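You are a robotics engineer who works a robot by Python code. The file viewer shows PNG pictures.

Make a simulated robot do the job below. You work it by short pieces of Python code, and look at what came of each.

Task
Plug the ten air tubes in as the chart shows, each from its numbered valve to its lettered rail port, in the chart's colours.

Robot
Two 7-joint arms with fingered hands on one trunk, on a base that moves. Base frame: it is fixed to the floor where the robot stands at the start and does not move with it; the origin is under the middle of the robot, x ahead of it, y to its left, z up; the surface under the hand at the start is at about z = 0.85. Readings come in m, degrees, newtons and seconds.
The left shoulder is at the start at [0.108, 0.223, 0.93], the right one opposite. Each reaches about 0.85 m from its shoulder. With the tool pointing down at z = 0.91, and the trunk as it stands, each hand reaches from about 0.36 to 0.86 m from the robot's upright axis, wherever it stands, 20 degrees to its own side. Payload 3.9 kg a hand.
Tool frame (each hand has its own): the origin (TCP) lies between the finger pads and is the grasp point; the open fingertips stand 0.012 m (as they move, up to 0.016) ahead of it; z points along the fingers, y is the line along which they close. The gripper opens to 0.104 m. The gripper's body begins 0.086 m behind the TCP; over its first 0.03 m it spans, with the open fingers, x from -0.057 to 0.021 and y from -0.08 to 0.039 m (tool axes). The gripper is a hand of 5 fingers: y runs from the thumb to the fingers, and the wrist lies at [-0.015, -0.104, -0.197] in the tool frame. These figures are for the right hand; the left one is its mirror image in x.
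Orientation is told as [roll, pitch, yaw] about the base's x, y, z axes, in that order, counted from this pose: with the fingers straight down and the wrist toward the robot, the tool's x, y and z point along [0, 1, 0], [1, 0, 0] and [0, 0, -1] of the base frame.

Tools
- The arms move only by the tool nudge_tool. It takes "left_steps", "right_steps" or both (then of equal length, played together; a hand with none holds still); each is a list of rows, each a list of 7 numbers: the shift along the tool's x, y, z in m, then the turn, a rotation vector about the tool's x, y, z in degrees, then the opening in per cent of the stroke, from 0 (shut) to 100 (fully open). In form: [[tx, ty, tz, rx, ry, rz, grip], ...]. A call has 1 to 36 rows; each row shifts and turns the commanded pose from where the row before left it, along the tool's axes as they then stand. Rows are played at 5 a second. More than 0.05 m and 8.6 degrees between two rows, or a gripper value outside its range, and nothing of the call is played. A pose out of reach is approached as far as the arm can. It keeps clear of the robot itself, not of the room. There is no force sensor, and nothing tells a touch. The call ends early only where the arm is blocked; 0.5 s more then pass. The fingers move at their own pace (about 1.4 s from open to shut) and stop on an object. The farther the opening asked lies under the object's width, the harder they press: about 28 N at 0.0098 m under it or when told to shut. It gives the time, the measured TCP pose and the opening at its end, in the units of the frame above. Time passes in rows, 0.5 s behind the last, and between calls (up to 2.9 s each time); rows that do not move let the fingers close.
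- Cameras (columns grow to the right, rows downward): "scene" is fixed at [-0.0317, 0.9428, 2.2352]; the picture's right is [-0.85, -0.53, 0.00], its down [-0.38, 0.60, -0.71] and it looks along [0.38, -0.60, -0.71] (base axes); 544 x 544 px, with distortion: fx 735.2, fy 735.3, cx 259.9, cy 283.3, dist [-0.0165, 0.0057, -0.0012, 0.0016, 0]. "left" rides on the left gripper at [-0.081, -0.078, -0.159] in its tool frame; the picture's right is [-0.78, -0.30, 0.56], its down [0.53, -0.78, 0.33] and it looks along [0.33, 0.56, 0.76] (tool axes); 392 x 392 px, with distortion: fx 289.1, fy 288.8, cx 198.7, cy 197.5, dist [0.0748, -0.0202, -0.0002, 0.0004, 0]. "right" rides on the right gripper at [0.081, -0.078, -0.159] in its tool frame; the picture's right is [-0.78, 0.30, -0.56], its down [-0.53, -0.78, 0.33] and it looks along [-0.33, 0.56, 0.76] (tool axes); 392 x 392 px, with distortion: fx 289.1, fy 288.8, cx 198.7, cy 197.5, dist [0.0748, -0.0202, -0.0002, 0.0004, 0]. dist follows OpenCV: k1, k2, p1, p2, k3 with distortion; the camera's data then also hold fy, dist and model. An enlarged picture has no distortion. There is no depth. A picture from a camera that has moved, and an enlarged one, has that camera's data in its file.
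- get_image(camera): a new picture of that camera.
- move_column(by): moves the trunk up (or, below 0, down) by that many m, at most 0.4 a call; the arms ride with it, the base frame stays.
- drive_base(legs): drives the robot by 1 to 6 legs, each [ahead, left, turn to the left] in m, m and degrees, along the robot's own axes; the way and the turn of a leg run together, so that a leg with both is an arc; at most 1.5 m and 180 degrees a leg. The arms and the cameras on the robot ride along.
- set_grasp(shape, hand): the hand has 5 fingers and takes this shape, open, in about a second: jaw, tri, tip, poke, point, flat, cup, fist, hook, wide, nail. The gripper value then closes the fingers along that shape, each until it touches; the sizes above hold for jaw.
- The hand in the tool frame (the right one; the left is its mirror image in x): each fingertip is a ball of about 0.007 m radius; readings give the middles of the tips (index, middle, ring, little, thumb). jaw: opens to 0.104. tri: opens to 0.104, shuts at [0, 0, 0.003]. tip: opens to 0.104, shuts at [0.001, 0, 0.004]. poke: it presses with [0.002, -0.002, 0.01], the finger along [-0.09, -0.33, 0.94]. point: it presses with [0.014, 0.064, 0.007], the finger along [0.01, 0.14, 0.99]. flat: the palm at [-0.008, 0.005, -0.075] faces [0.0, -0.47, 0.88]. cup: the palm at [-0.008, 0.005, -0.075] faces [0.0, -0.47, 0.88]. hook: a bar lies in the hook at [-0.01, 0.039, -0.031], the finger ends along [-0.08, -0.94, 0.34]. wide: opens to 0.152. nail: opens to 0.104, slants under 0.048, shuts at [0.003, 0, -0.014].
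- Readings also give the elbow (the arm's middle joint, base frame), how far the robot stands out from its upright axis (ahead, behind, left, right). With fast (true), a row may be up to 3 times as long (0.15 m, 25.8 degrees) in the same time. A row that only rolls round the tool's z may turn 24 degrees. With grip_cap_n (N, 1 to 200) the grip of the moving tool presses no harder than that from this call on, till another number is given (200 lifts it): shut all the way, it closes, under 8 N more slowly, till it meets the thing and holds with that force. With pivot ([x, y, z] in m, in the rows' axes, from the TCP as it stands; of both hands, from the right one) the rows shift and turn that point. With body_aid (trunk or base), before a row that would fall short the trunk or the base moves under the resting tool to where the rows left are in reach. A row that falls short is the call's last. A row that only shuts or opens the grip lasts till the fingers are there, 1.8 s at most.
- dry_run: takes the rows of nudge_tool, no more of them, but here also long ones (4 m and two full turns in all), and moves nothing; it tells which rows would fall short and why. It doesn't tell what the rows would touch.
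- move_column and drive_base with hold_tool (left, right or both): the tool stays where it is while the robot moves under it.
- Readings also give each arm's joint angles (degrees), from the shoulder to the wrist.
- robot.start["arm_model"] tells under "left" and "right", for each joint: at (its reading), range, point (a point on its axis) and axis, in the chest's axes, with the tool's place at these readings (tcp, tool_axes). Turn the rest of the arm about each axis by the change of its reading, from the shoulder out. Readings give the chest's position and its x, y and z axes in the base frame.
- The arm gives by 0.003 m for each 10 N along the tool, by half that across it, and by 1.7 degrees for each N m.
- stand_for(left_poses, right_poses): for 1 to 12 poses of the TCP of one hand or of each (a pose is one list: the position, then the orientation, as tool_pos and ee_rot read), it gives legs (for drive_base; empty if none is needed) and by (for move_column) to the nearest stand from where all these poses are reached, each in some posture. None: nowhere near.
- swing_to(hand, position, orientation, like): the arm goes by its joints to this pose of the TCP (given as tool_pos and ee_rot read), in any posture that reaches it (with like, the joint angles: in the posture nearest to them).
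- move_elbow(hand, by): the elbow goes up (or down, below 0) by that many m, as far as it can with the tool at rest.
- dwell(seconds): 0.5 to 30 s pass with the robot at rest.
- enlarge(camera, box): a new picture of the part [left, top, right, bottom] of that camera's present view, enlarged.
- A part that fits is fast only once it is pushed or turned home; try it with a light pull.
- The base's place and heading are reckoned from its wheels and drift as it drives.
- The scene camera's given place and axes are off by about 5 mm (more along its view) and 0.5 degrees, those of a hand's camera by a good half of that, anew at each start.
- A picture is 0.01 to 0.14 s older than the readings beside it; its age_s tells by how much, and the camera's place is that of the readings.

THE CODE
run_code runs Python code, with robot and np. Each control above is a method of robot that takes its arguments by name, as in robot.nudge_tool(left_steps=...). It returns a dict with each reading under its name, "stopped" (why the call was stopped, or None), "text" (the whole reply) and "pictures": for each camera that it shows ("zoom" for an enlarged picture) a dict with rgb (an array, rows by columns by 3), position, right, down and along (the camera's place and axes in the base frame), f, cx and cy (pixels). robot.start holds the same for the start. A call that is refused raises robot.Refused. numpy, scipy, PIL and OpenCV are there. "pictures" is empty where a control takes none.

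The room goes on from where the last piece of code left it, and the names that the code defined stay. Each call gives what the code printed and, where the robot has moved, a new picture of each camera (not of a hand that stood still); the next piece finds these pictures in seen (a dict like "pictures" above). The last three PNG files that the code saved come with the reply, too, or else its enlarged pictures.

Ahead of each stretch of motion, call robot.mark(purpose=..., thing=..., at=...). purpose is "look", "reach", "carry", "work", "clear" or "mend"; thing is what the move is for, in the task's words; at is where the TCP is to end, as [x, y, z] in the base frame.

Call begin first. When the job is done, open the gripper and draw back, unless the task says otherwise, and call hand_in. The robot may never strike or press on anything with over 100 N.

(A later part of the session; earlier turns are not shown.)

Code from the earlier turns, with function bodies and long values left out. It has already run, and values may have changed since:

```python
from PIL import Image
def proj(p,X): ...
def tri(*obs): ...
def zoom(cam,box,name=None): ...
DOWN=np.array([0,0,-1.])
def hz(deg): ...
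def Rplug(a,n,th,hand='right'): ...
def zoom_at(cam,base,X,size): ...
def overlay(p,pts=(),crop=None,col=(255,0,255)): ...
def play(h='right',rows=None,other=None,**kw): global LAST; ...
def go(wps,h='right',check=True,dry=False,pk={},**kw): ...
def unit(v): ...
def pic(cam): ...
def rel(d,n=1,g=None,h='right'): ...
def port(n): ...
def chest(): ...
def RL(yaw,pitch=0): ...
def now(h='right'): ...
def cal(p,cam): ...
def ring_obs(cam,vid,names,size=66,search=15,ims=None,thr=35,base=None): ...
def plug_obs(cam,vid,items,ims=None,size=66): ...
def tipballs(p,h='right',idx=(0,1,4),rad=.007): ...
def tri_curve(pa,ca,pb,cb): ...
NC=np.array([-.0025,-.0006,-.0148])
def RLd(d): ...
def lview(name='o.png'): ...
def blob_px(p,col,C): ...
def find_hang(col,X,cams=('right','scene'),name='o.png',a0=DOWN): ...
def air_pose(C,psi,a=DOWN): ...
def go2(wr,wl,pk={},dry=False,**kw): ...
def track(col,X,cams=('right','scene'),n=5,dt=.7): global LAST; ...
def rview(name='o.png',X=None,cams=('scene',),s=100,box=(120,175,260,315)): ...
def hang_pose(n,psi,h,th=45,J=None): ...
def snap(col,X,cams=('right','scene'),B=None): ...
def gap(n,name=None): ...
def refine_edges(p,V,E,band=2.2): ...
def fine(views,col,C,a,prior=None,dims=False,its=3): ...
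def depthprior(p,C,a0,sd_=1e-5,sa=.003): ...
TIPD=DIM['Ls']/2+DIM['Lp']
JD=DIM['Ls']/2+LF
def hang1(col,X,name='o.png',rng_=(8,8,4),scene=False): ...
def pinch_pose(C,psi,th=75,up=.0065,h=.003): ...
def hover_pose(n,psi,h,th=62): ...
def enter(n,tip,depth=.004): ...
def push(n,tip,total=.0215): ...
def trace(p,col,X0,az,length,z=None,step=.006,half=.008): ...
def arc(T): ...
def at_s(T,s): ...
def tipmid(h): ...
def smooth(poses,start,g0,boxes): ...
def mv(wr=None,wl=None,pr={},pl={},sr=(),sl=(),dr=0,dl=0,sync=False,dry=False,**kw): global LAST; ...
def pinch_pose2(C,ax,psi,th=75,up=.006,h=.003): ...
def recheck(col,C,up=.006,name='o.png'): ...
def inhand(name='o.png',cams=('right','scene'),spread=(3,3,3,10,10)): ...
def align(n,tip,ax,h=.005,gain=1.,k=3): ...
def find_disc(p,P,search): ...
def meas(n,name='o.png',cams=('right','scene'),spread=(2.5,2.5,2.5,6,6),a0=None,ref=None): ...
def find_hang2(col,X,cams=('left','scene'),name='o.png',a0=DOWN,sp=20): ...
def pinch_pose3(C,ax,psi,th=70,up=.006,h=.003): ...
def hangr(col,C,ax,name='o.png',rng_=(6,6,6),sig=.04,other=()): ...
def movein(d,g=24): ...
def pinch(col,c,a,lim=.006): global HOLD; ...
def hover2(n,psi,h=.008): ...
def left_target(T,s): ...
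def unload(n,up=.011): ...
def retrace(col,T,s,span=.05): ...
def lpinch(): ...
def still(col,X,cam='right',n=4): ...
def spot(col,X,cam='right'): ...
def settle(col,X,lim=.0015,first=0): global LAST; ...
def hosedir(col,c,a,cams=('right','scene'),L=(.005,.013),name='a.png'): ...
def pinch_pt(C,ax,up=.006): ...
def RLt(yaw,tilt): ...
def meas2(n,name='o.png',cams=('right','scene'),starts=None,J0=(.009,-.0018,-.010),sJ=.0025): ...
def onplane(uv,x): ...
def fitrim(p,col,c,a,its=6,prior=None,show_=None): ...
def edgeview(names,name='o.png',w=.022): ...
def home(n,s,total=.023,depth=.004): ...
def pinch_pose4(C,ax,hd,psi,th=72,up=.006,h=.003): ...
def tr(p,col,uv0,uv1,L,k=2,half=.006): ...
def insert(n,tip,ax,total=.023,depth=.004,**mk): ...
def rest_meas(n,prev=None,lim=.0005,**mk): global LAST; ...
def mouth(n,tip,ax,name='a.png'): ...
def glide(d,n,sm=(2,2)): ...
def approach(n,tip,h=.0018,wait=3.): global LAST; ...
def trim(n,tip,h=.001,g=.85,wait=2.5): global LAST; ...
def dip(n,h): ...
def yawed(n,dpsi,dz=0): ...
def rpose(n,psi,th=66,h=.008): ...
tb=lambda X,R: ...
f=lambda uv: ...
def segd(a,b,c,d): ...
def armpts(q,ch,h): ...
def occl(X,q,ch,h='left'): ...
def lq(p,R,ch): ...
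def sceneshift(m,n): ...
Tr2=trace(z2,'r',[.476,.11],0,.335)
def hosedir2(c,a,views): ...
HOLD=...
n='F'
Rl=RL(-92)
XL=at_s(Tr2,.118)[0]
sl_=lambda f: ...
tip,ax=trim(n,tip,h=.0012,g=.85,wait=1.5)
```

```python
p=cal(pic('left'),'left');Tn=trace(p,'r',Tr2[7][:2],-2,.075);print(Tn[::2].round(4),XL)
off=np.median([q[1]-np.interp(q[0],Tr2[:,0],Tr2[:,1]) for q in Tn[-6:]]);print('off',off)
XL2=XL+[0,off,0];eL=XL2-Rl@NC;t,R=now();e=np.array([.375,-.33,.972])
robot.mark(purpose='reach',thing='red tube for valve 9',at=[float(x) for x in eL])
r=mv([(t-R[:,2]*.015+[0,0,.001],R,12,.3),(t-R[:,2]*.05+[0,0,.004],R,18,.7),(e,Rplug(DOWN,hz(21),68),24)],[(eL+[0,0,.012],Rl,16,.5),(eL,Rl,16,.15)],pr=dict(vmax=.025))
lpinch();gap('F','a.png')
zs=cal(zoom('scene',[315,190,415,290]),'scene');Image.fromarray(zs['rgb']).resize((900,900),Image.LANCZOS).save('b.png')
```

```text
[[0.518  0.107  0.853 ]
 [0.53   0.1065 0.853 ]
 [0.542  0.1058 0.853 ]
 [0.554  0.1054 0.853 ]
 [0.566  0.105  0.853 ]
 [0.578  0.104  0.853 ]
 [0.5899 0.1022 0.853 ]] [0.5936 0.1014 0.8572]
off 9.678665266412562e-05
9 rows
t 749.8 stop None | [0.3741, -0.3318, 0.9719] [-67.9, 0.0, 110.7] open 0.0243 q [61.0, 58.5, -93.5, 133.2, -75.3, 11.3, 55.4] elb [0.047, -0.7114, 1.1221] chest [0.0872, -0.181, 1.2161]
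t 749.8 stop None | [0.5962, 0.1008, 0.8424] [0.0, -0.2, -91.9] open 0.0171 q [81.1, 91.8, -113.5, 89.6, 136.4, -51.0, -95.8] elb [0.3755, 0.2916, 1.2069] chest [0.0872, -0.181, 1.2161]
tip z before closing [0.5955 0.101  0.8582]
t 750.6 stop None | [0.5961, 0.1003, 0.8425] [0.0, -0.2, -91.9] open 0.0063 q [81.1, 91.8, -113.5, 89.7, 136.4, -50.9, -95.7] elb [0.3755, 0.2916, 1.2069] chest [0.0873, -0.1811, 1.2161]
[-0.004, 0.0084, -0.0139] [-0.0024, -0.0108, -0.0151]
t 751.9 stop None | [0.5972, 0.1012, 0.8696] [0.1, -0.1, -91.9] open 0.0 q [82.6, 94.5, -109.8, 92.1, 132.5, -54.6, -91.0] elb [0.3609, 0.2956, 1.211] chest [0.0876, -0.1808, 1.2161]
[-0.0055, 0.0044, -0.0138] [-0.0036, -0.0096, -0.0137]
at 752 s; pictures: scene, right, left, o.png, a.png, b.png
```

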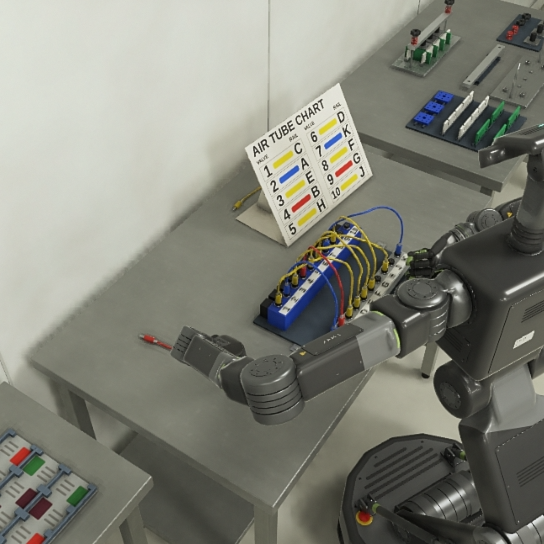

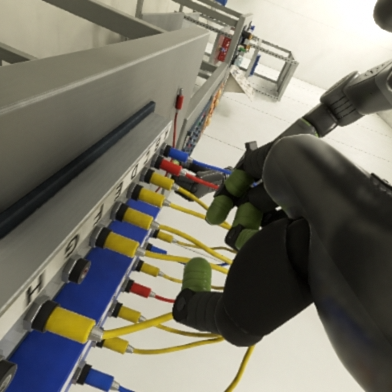

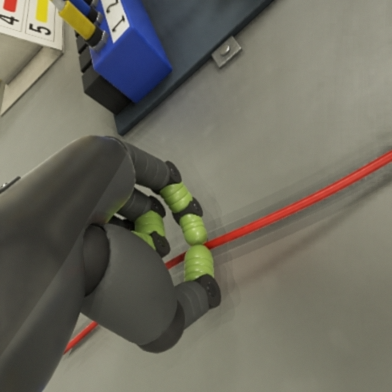

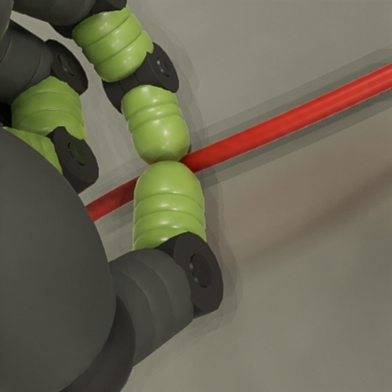

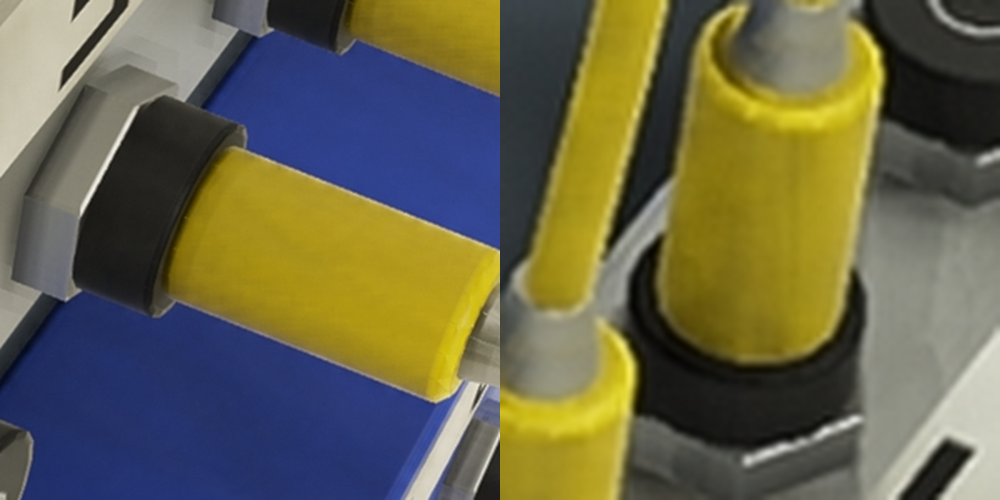

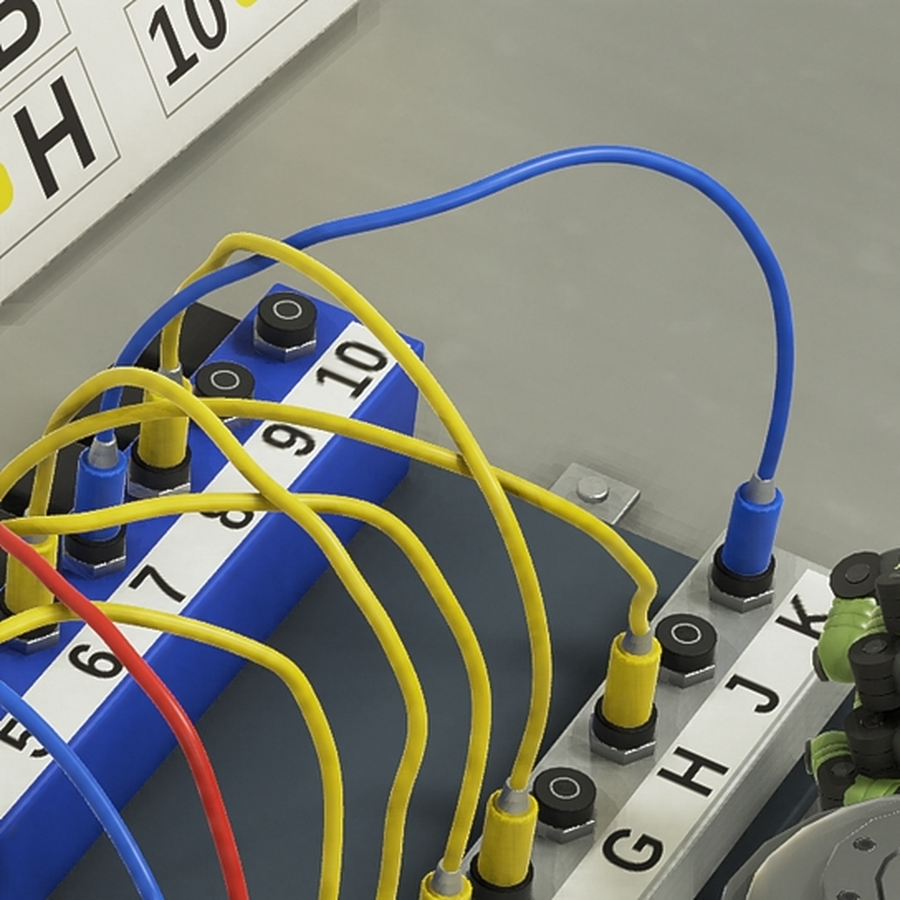

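```python
n='9';col='r';psi=38;vy=port(n)[1]
Cexp=np.array([.617,vy-.032,1.02]);pw,Rw=pinch_pose(Cexp,psi,th=74)[:2];pw=pw-hz(psi)*.06;print(pw)
wl=[([.63,.09,1.0],RL(-91),0),([.66,.02,1.19],RL(-90),0),([.655,-.22,1.245],RL(-90),0),([.605,-.39,1.24],RL(-90),0),([.548,vy-.03,1.23],RL(-90),0)]
wr=[([.37,-.45,.99],Rplug(DOWN,hz(24),68),24),([.41,-.535,1.01],Rplug(DOWN,hz(30),70),24),([.50,-.53,1.04],Rplug(DOWN,hz(35),73),24),(pw,Rw,24)]
robot.mark(purpose='carry',thing='red tube to valve 9',at=[.548,float(vy-.03),1.23])
r=mv(wr,wl,pl=dict(vmax=.033,acc=1),sl=(5,5,3),pr=dict(vmax=.025),dr=-1)
LAST=robot.dwell(seconds=6.)
```

```text
[ 0.5777 -0.4781  1.0483]
37 rows
t 762.1 stop None | [0.5768, -0.4782, 1.0477] [-74.2, -0.4, 128.1] open 0.0243 q [68.1, 32.0, -65.0, 64.5, -36.1, 76.0, 15.6] elb [0.1919, -0.6617, 1.1102] chest [0.0901, -0.1836, 1.2156]
t 762.1 stop None | [0.545, -0.4467, 1.2287] [0.0, 0.1, -90.4] open 0.0 q [112.7, 19.0, -84.8, 75.7, 109.8, -69.5, -3.6] elb [0.5231, -0.0526, 1.3361] chest [0.0901, -0.1836, 1.2156]
at 769 s; pictures: scene, right, left
```

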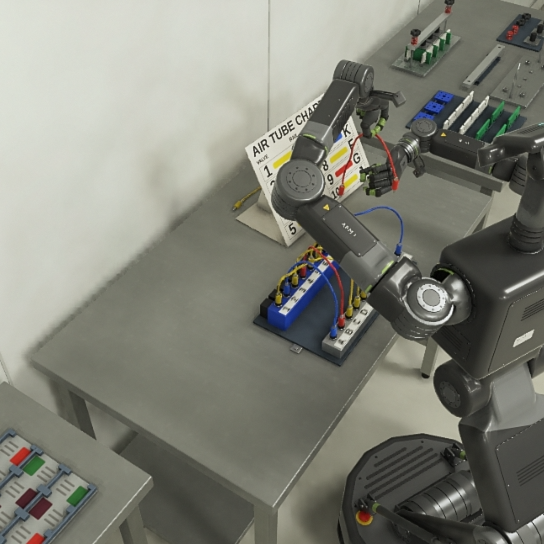

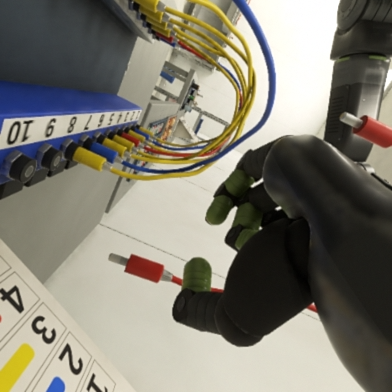

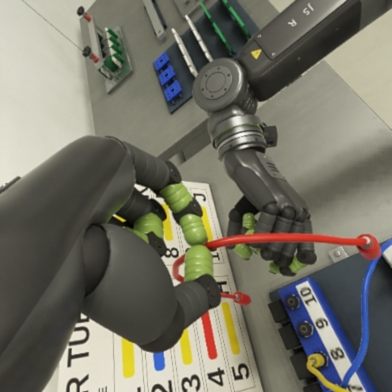

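```python
Xs=tri((cal(pic('right'),'right'),(145,268)),(cal(pic('left'),'left'),(241,298)));print(Xs)
X=settle(col,Xs[0],lim=.002)
c,a,d=hangr(col,X,DOWN,rng_=(10,10,6),sig=.06)
c,a,d=hangr(col,c,a,rng_=(2,2,2),sig=.06,other=('left',))
zs=cal(zoom_at('scene',cal(pic('scene'),'scene'),c+[0,0,.05],60),'scene');overlay(zs,[proj(zs,c+np.outer(np.linspace(0,.1,30),[0,0,1]))]).resize((800,800),Image.LANCZOS).save('a.png')
```

```text
(array([ 0.6189, -0.464 ,  1.0239]), [0.0005, 0.0005])
t 774.7 swing mm 0.4 [ 0.6162 -0.462   1.0225]
plug [ 0.6169 -0.4606  1.0224] [ 0.045 -0.009 -0.999] | in tool [-13.9  -9.   38.8] theta 72.4 ay -0.04 corr [45.9 26.4  2.3] [(107, 66)] 0.17
plug [ 0.6172 -0.4601  1.0225] [ 0.067  0.023 -0.997] | in tool [-13.8  -9.1  38.2] theta 70.3 ay -0.03 corr [45.5 25.9  2.4] [(106, 66), (72, 0)] 0.16
at 775 s; pictures: scene, o.png, a.png
```

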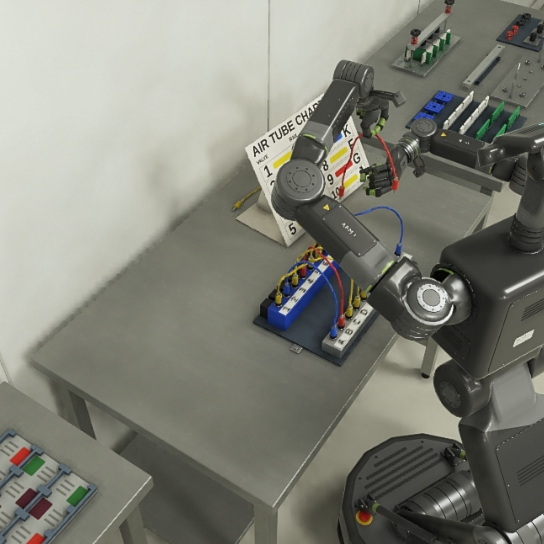

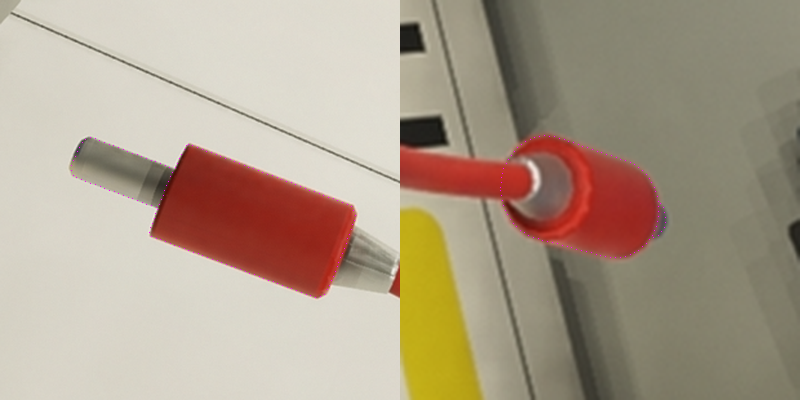

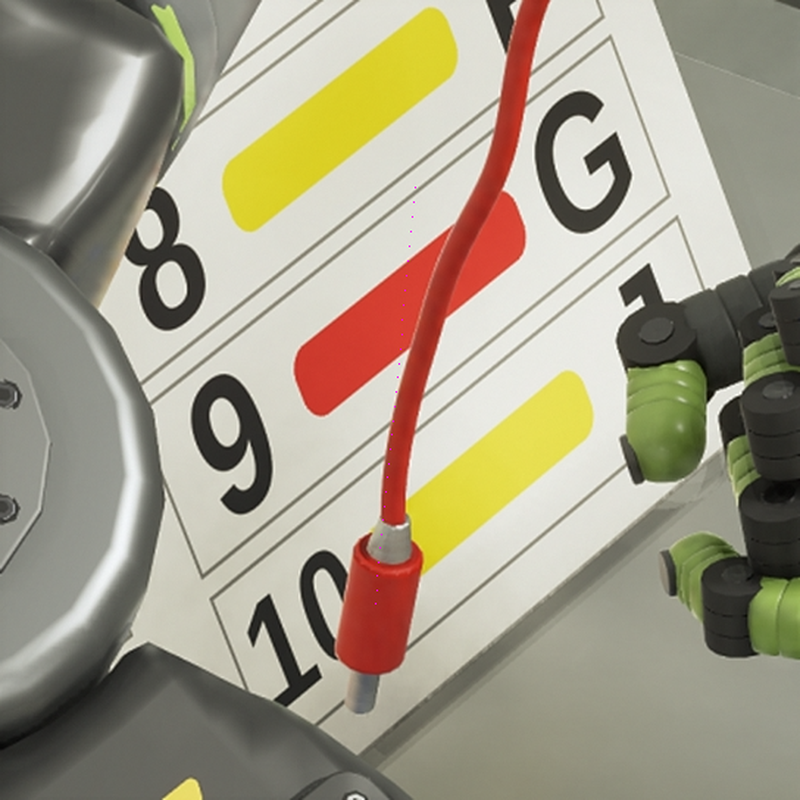

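```python
pp,Rp,n_=pinch_pose3(c,unit([.02,0,-1]),38,th=73)
robot.mark(purpose='reach',thing='valve-end plug of the red tube',at=[float(x) for x in pp])
r=go([(pp-n_*.025,Rp,24,.6),(pp,Rp,24,.4)],pk=dict(vmax=.03))
if r: print(pinch(col,c,a,lim=.005))
```

```text
t 776.3 stop None | [0.6252, -0.4523, 1.0522] [-74.1, 0.7, 128.2] open 0.0243 q [71.6, 22.2, -66.0, 53.0, -37.9, 76.9, 14.1] elb [0.2386, -0.6268, 1.1203] chest [0.0903, -0.1835, 1.2156]
plug [ 0.6164 -0.4605  1.0226] [ 0.051 -0.008 -0.999] | in tool [  3.8  -0.3 -12.5] theta 72.1 ay -0.03 corr [-2.1 -0.1 -0.7] [(106, 66)] 0.1
t 778.0 stop None | [0.624, -0.4519, 1.0501] [-74.1, 0.7, 128.1] open 0.0 q [71.4, 22.6, -65.9, 53.7, -37.9, 76.7, 14.2] elb [0.2359, -0.6304, 1.121] chest [0.0904, -0.1835, 1.2156]
[0.0037, 0.005, -0.0123] [0.0024, -0.01, -0.0137]
lean [3. 4.] a_tool [0.935 0.034 0.354] theta 69.3 J [ 8.8 -2.  -8. ] [(106, 65)] 0.11
True
at 778 s; pictures: scene, right, o.png, a.png
```

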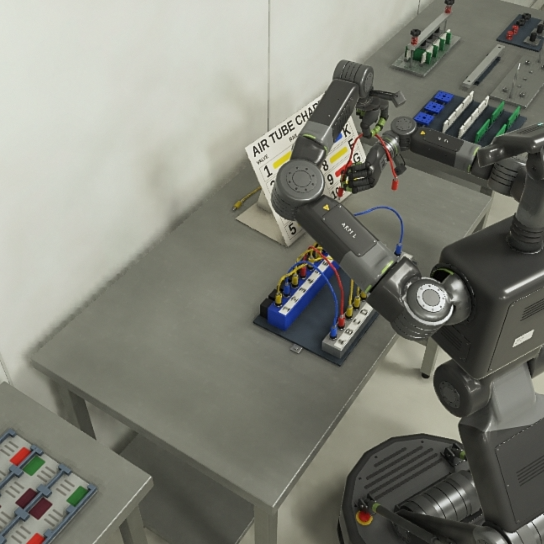

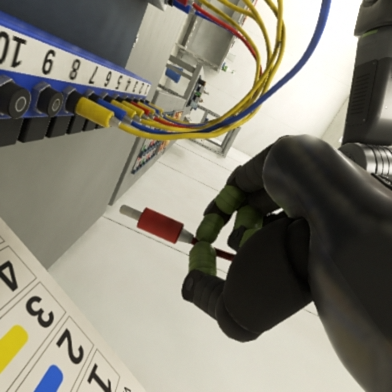

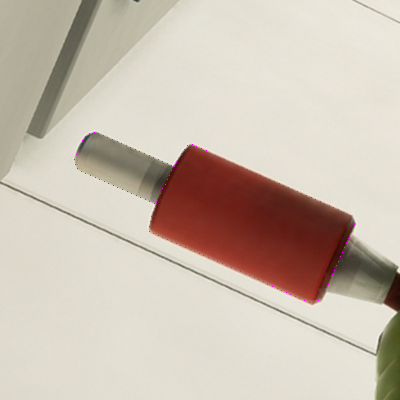

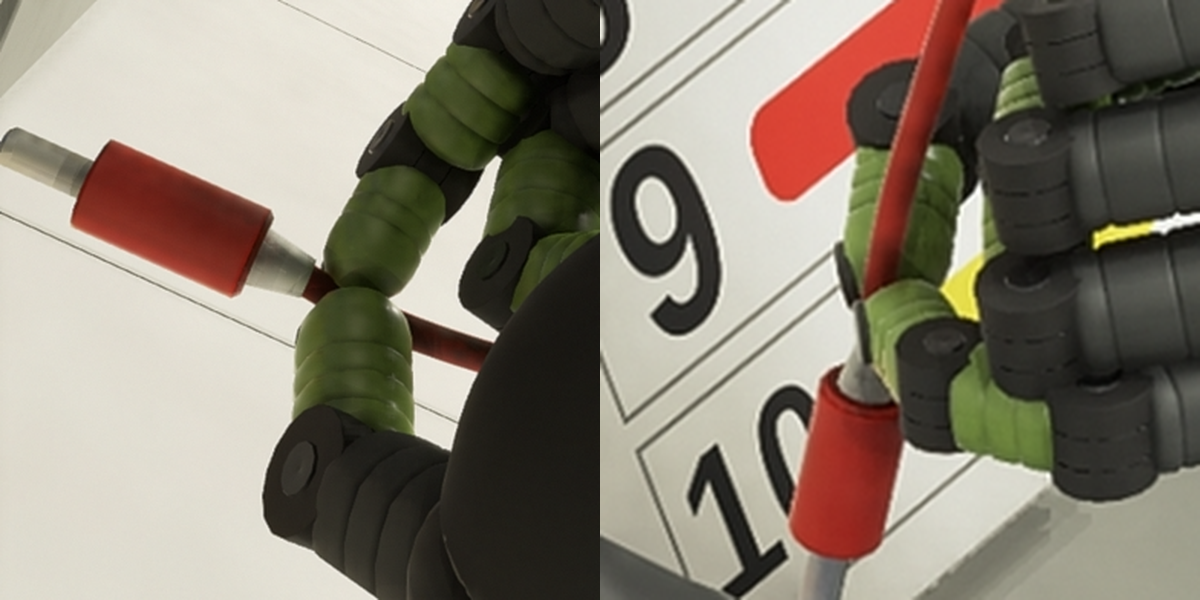

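```python
psi=45;Rh=Rplug(DOWN,hz(psi),71);Jt=HOLD['c']-HOLD['a']*JD;ph=port(n)+[0,0,.008+TIPD+JD]-Rh@Jt;print(ph)
robot.mark(purpose='carry',thing='red tube plug to valve 9',at=[float(x) for x in ph])
r=mv([(ph+[.006,-.008,.022],Rh,0,.6),(ph,Rh,0,.3)],[([.518,-.375,1.14],RLt(-90,22),0)],pr=dict(vmax=.02),pl=dict(vmax=.02),sync=True,sr=(3,2),sl=(3,2))
LAST=robot.dwell(seconds=3.)
print(occl(port(n),LAST['left_joint angles'],chest()))
tip,ax,t,R=meas(n,spread=(3,3,3,8,8));mouth(n,tip,ax)
```

```text
[ 0.5954 -0.4085  0.9869]
12 rows
t 782.1 stop None | [0.5949, -0.4084, 0.987] [-70.8, 0.0, 134.8] open 0.0 q [67.1, 21.0, -70.1, 56.0, -38.9, 77.6, 11.2] elb [0.2361, -0.6173, 1.0958] chest [0.089, -0.1834, 1.2155]
t 782.1 stop None | [0.515, -0.3758, 1.1417] [-21.9, 0.2, -89.9] open 0.0 q [100.2, 33.8, -84.8, 89.6, 121.3, -65.2, -2.3] elb [0.5472, 0.0232, 1.2626] chest [0.089, -0.1834, 1.2155]
[np.float64(0.01), np.float64(0.083), np.float64(0.119)]
tip-port mm [-0.25  1.87  8.89] lean deg [0.4 1.5] J [ 9.7 -1.4 -8.7] ring shift [([0.38, 0.99], 55), ([0.05, 0.08], 38)] [(105, 52), (56, 30)] 0.46
at 785 s; pictures: scene, right, left, o.png, a.png
```

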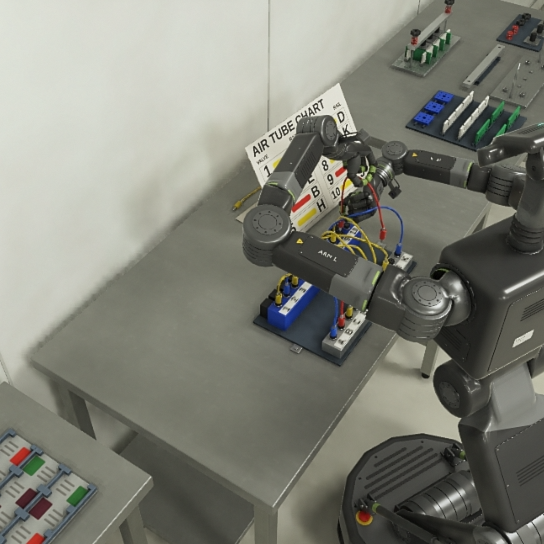

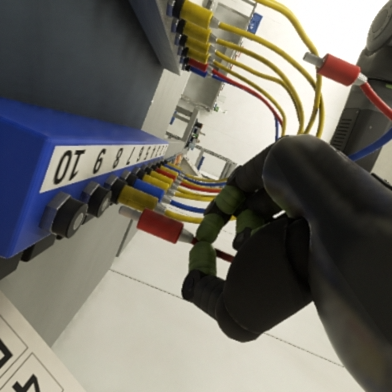

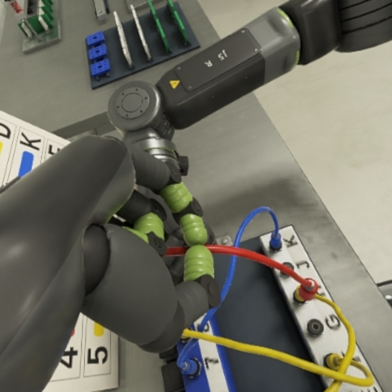

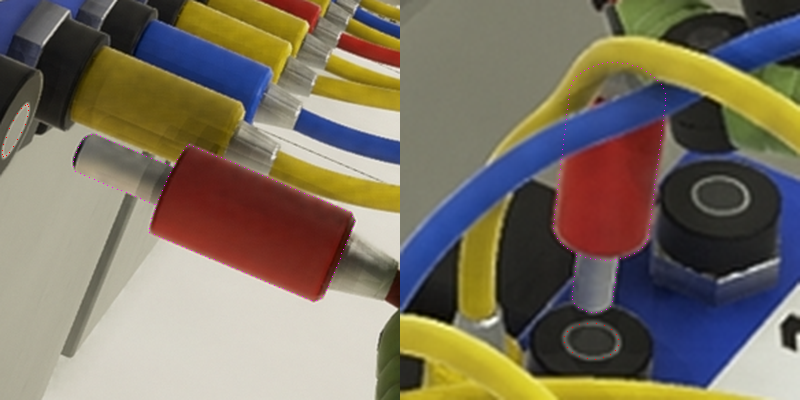

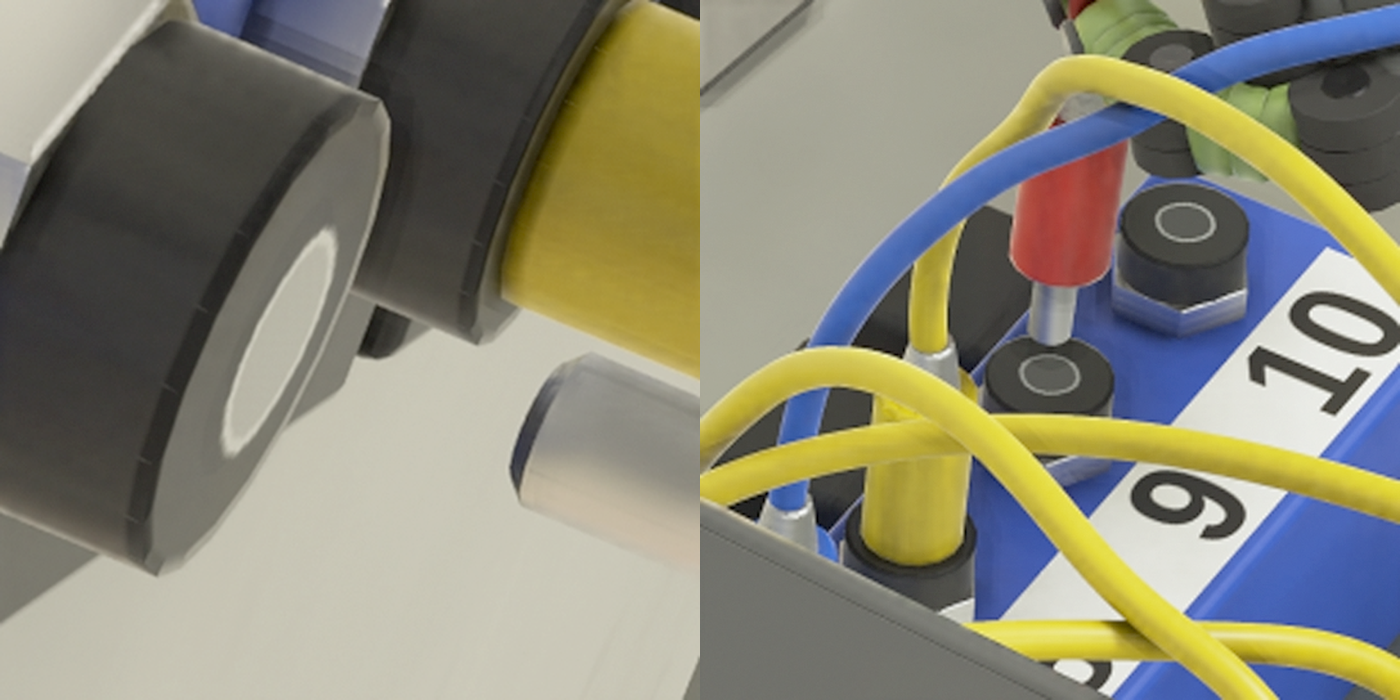

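```python
tip,ax=approach(n,tip,h=.0018,wait=2.5)
```

```text
t 786.4 stop None | [0.5952, -0.4084, 0.9798] [-70.8, 0.0, 134.8] open 0.0 q [66.6, 20.7, -70.2, 55.0, -39.0, 78.0, 10.2] elb [0.2337, -0.617, 1.0939] chest [0.089, -0.1834, 1.2155]
tip-port mm [-0.25  1.09  1.42] lean deg [0.4 2.1] J [ 9.3 -2.1 -9.4] ring shift [([-0.06, 0.47], 39), ([0.05, 0.08], 24)] [(103, 61), (68, 30)] 0.63
at 789 s; pictures: scene, right, o.png, a.png
```

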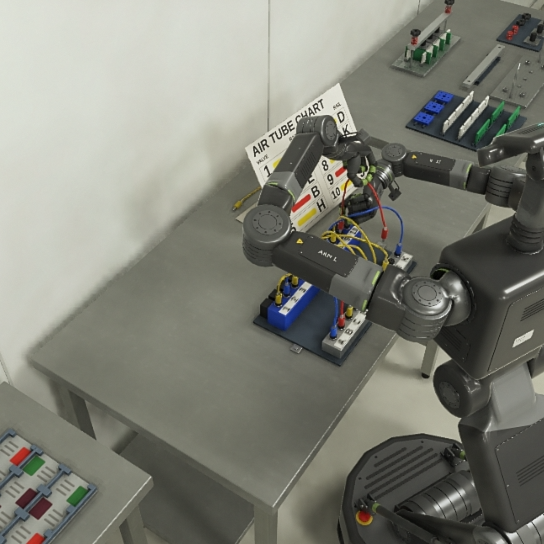

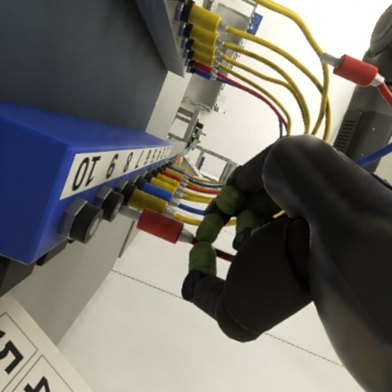

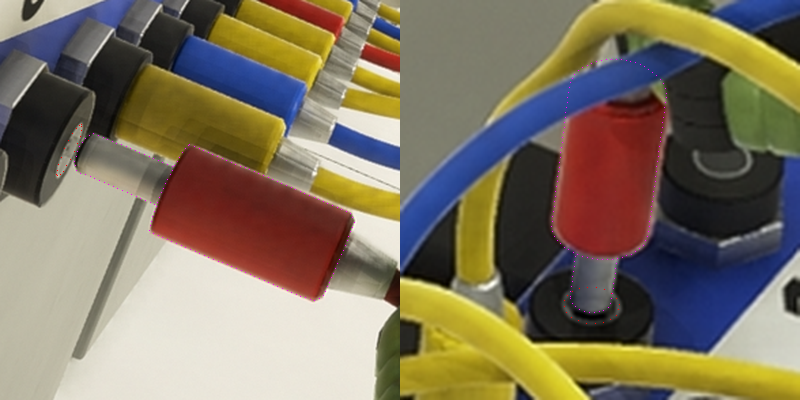

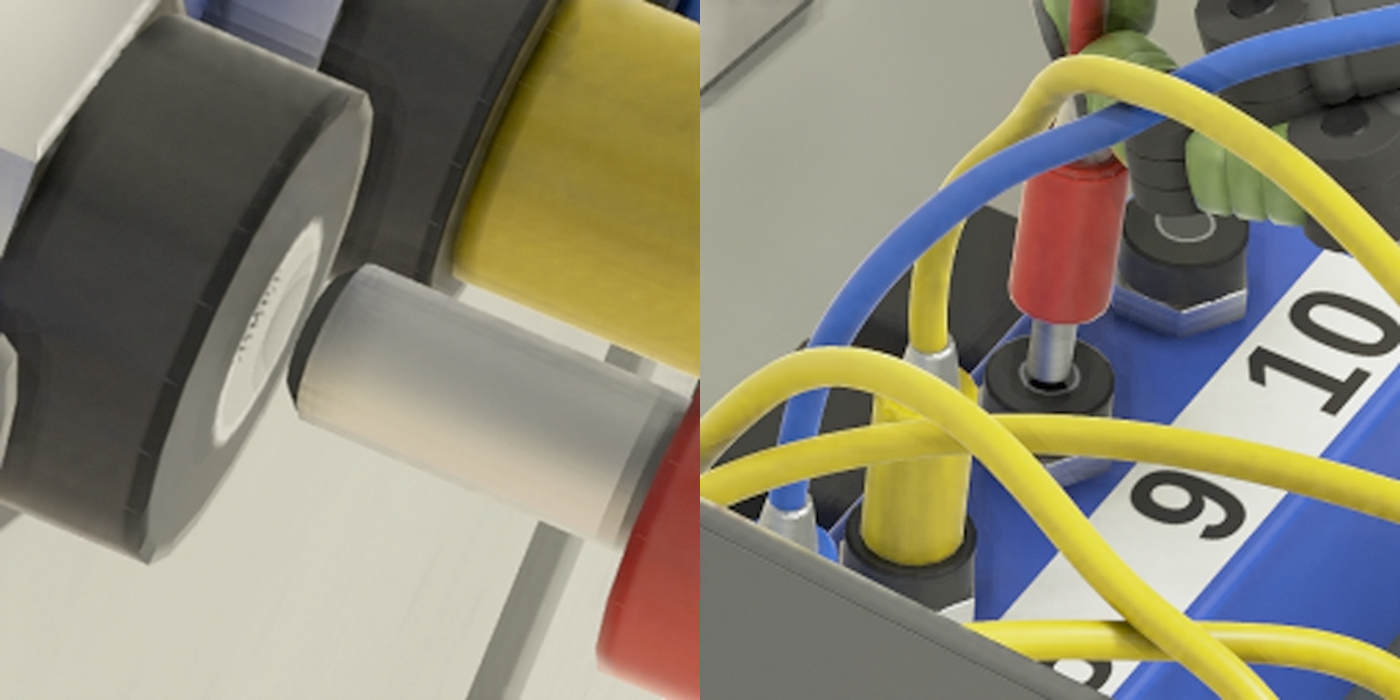

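```python
tip,ax=trim(n,tip+[-.0002,0,0],h=.0011,g=.85,wait=1.5)
```

```text
t 790.0 stop None | [0.5953, -0.4112, 0.9813] [-70.8, 0.0, 134.8] open 0.0 q [66.7, 20.6, -70.1, 54.4, -38.9, 78.3, 10.0] elb [0.2395, -0.6188, 1.0932] chest [0.089, -0.1834, 1.2155]
tip-port mm [ 0.15 -0.95  1.45] lean deg [0.6 1.9] J [10.3 -2.8 -8.6] ring shift [([1.42, 0.14], 40), ([0.05, 0.08], 25)] [(105, 56), (68, 29)] 0.49
at 792 s; pictures: scene, o.png, a.png
```

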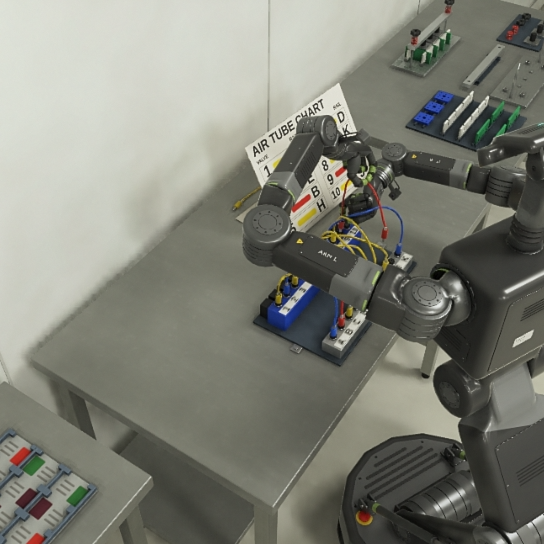

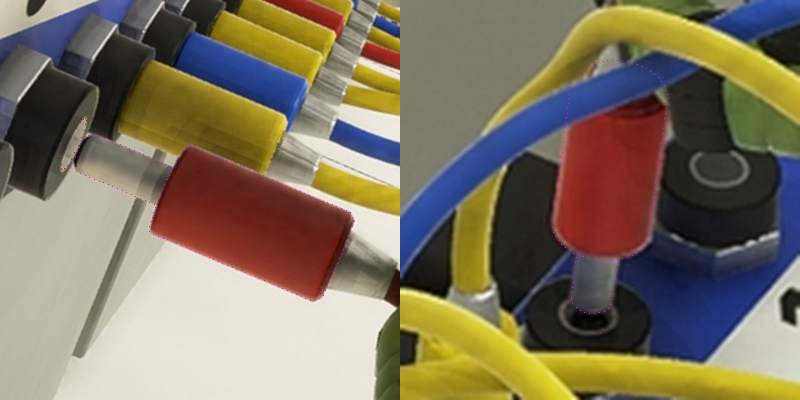

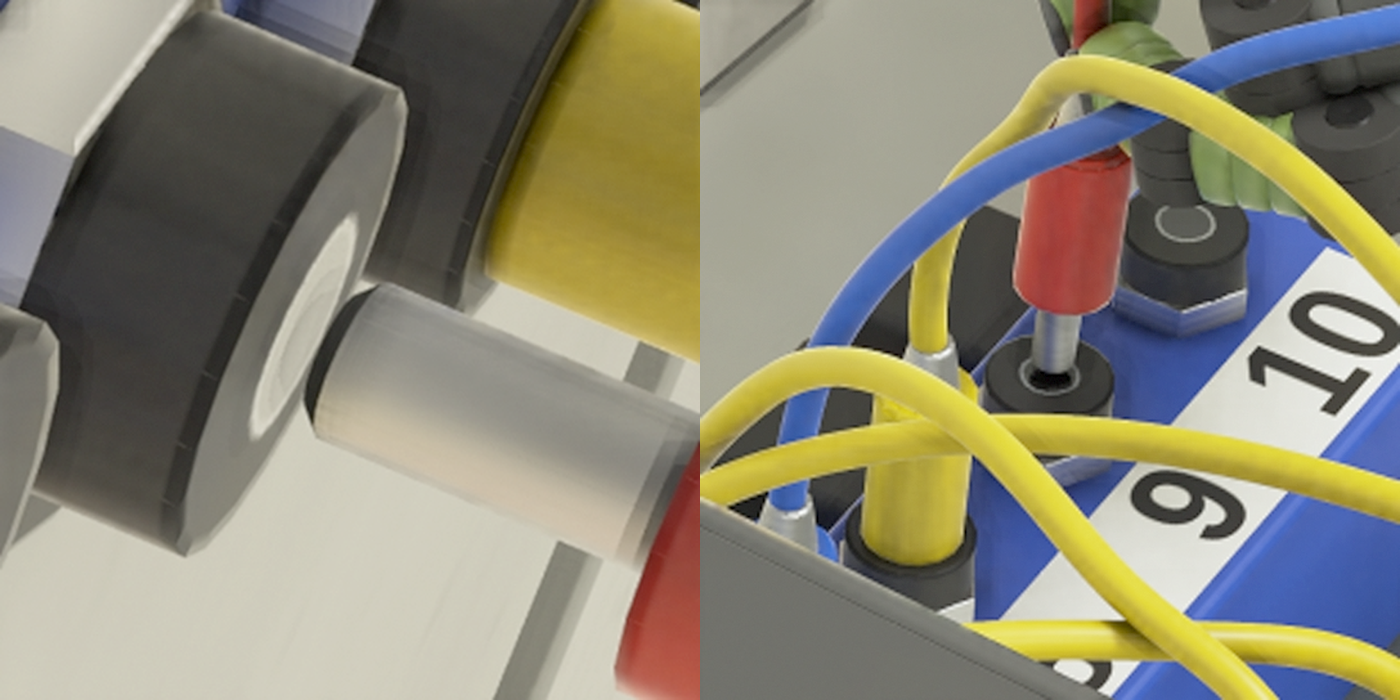

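```python
play('right',rel([-.0001,.0007,-.0003],1)+rel([0,0,-.0047],1));mouth(n,None,None,'b.png')
```

```text
t 792.5 stop None | [0.5954, -0.4092, 0.9751] [-70.8, -0.1, 134.8] open 0.0 q [66.2, 20.4, -70.2, 54.2, -39.1, 78.2, 9.6] elb [0.2387, -0.6158, 1.0923] chest [0.0889, -0.1833, 1.2155]
at 793 s; pictures: scene, right, b.png
```

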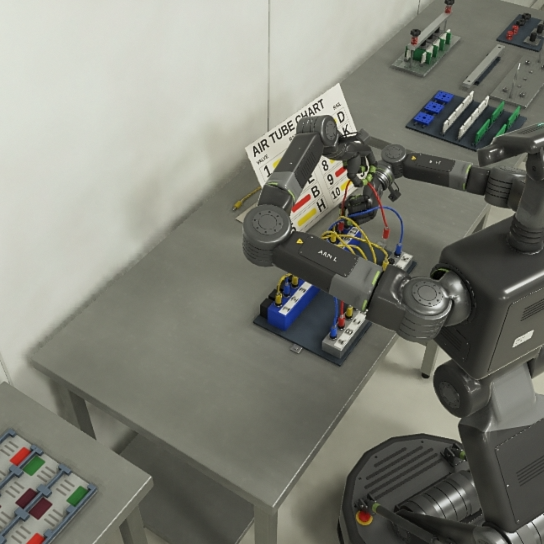

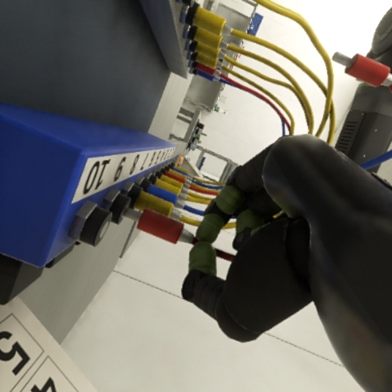

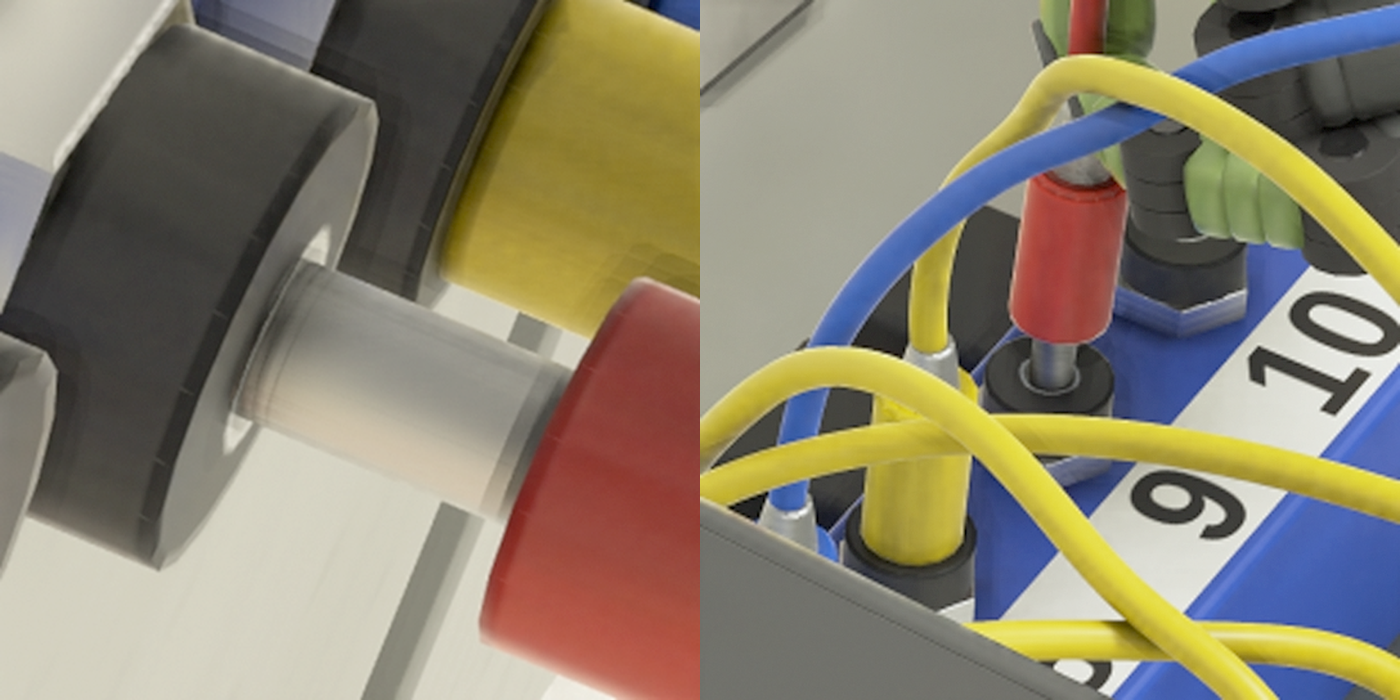

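```python
home(n,[.0003,.001],total=.0232,depth=.003);Image.open('a.png').save('b.png');unload(n,.010)
zl=cal(zoom('left',[222,190,392,360]),'left');Image.fromarray(zl['rgb']).resize((800,800),Image.LANCZOS).save('o.png')
```

```text
t 795.3 stop None | [0.5955, -0.4086, 0.9612] [-71.2, 0.0, 134.9] open 0.0 q [65.3, 19.1, -70.3, 51.4, -39.3, 78.9, 7.2] elb [0.2382, -0.6104, 1.0822] chest [0.0882, -0.1818, 1.2156]
t 798.2 stop None | [0.5936, -0.4102, 0.9649] [-71.0, -0.2, 134.7] open 0.0 q [65.5, 19.8, -70.2, 53.0, -39.3, 78.5, 8.3] elb [0.2385, -0.6127, 1.0877] chest [0.0896, -0.1835, 1.2148]
at 798 s; pictures: scene, right, b.png, a.png, o.png
```

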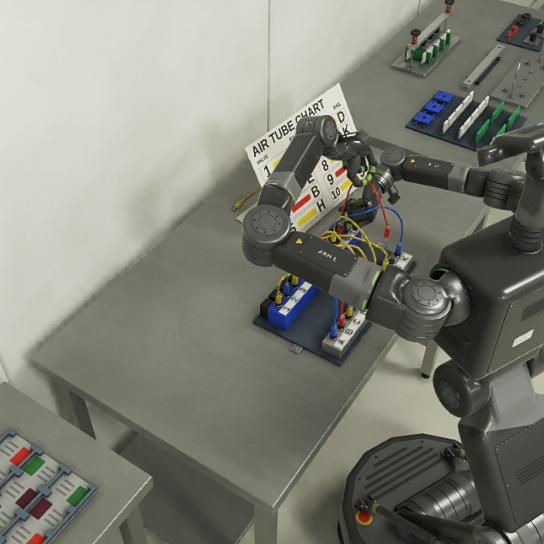

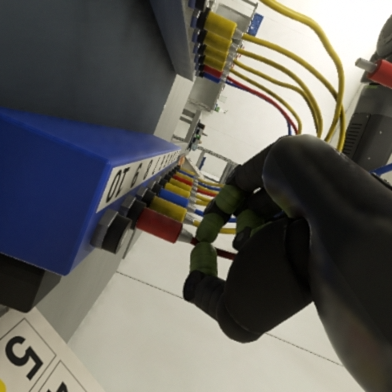

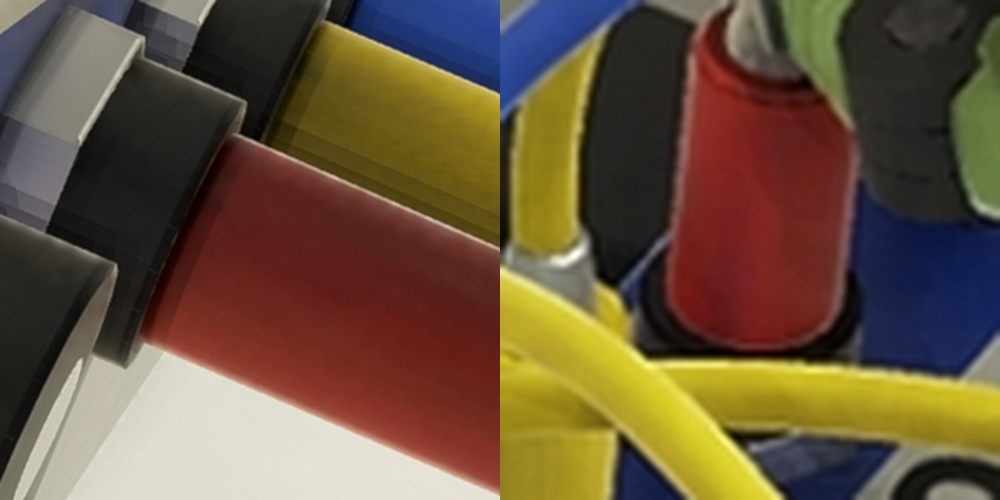

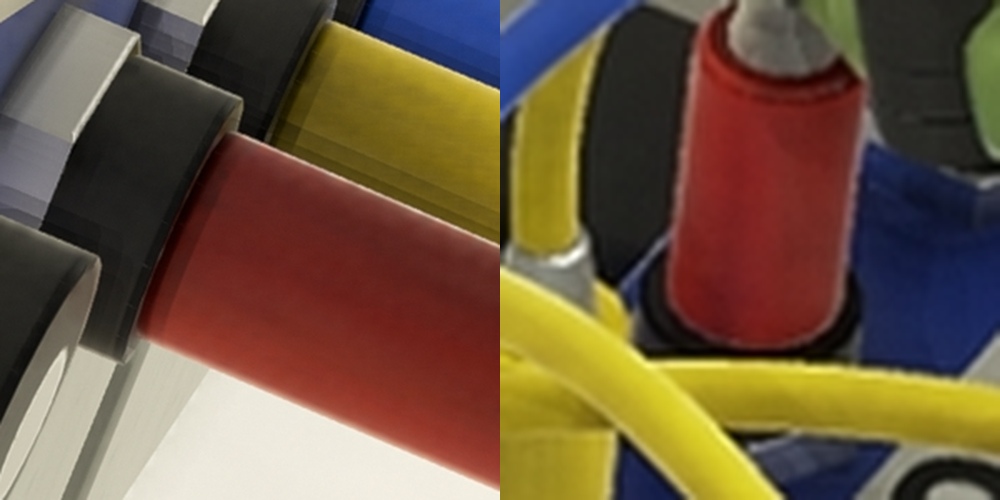

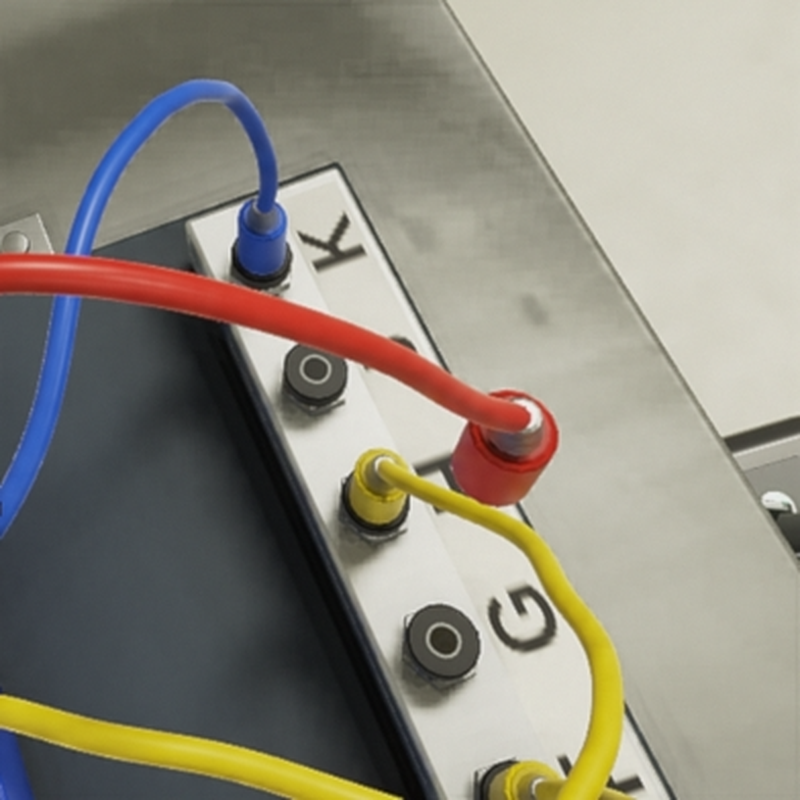

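```python
zs=cal(zoom('scene',[335,200,415,280]),'scene');Image.fromarray(zs['rgb']).resize((800,800),Image.LANCZOS).save('a.png')
zl=cal(zoom('left',[192,192,392,392]),'left');Image.fromarray(zl['rgb']).resize((800,800),Image.LANCZOS).save('o.png')
zr=cal(zoom('right',[192,0,392,200]),'right');Image.fromarray(zr['rgb']).resize((800,800),Image.LANCZOS).save('b.png')
```

```text
at 798 s; pictures: a.png, o.png, b.png
```

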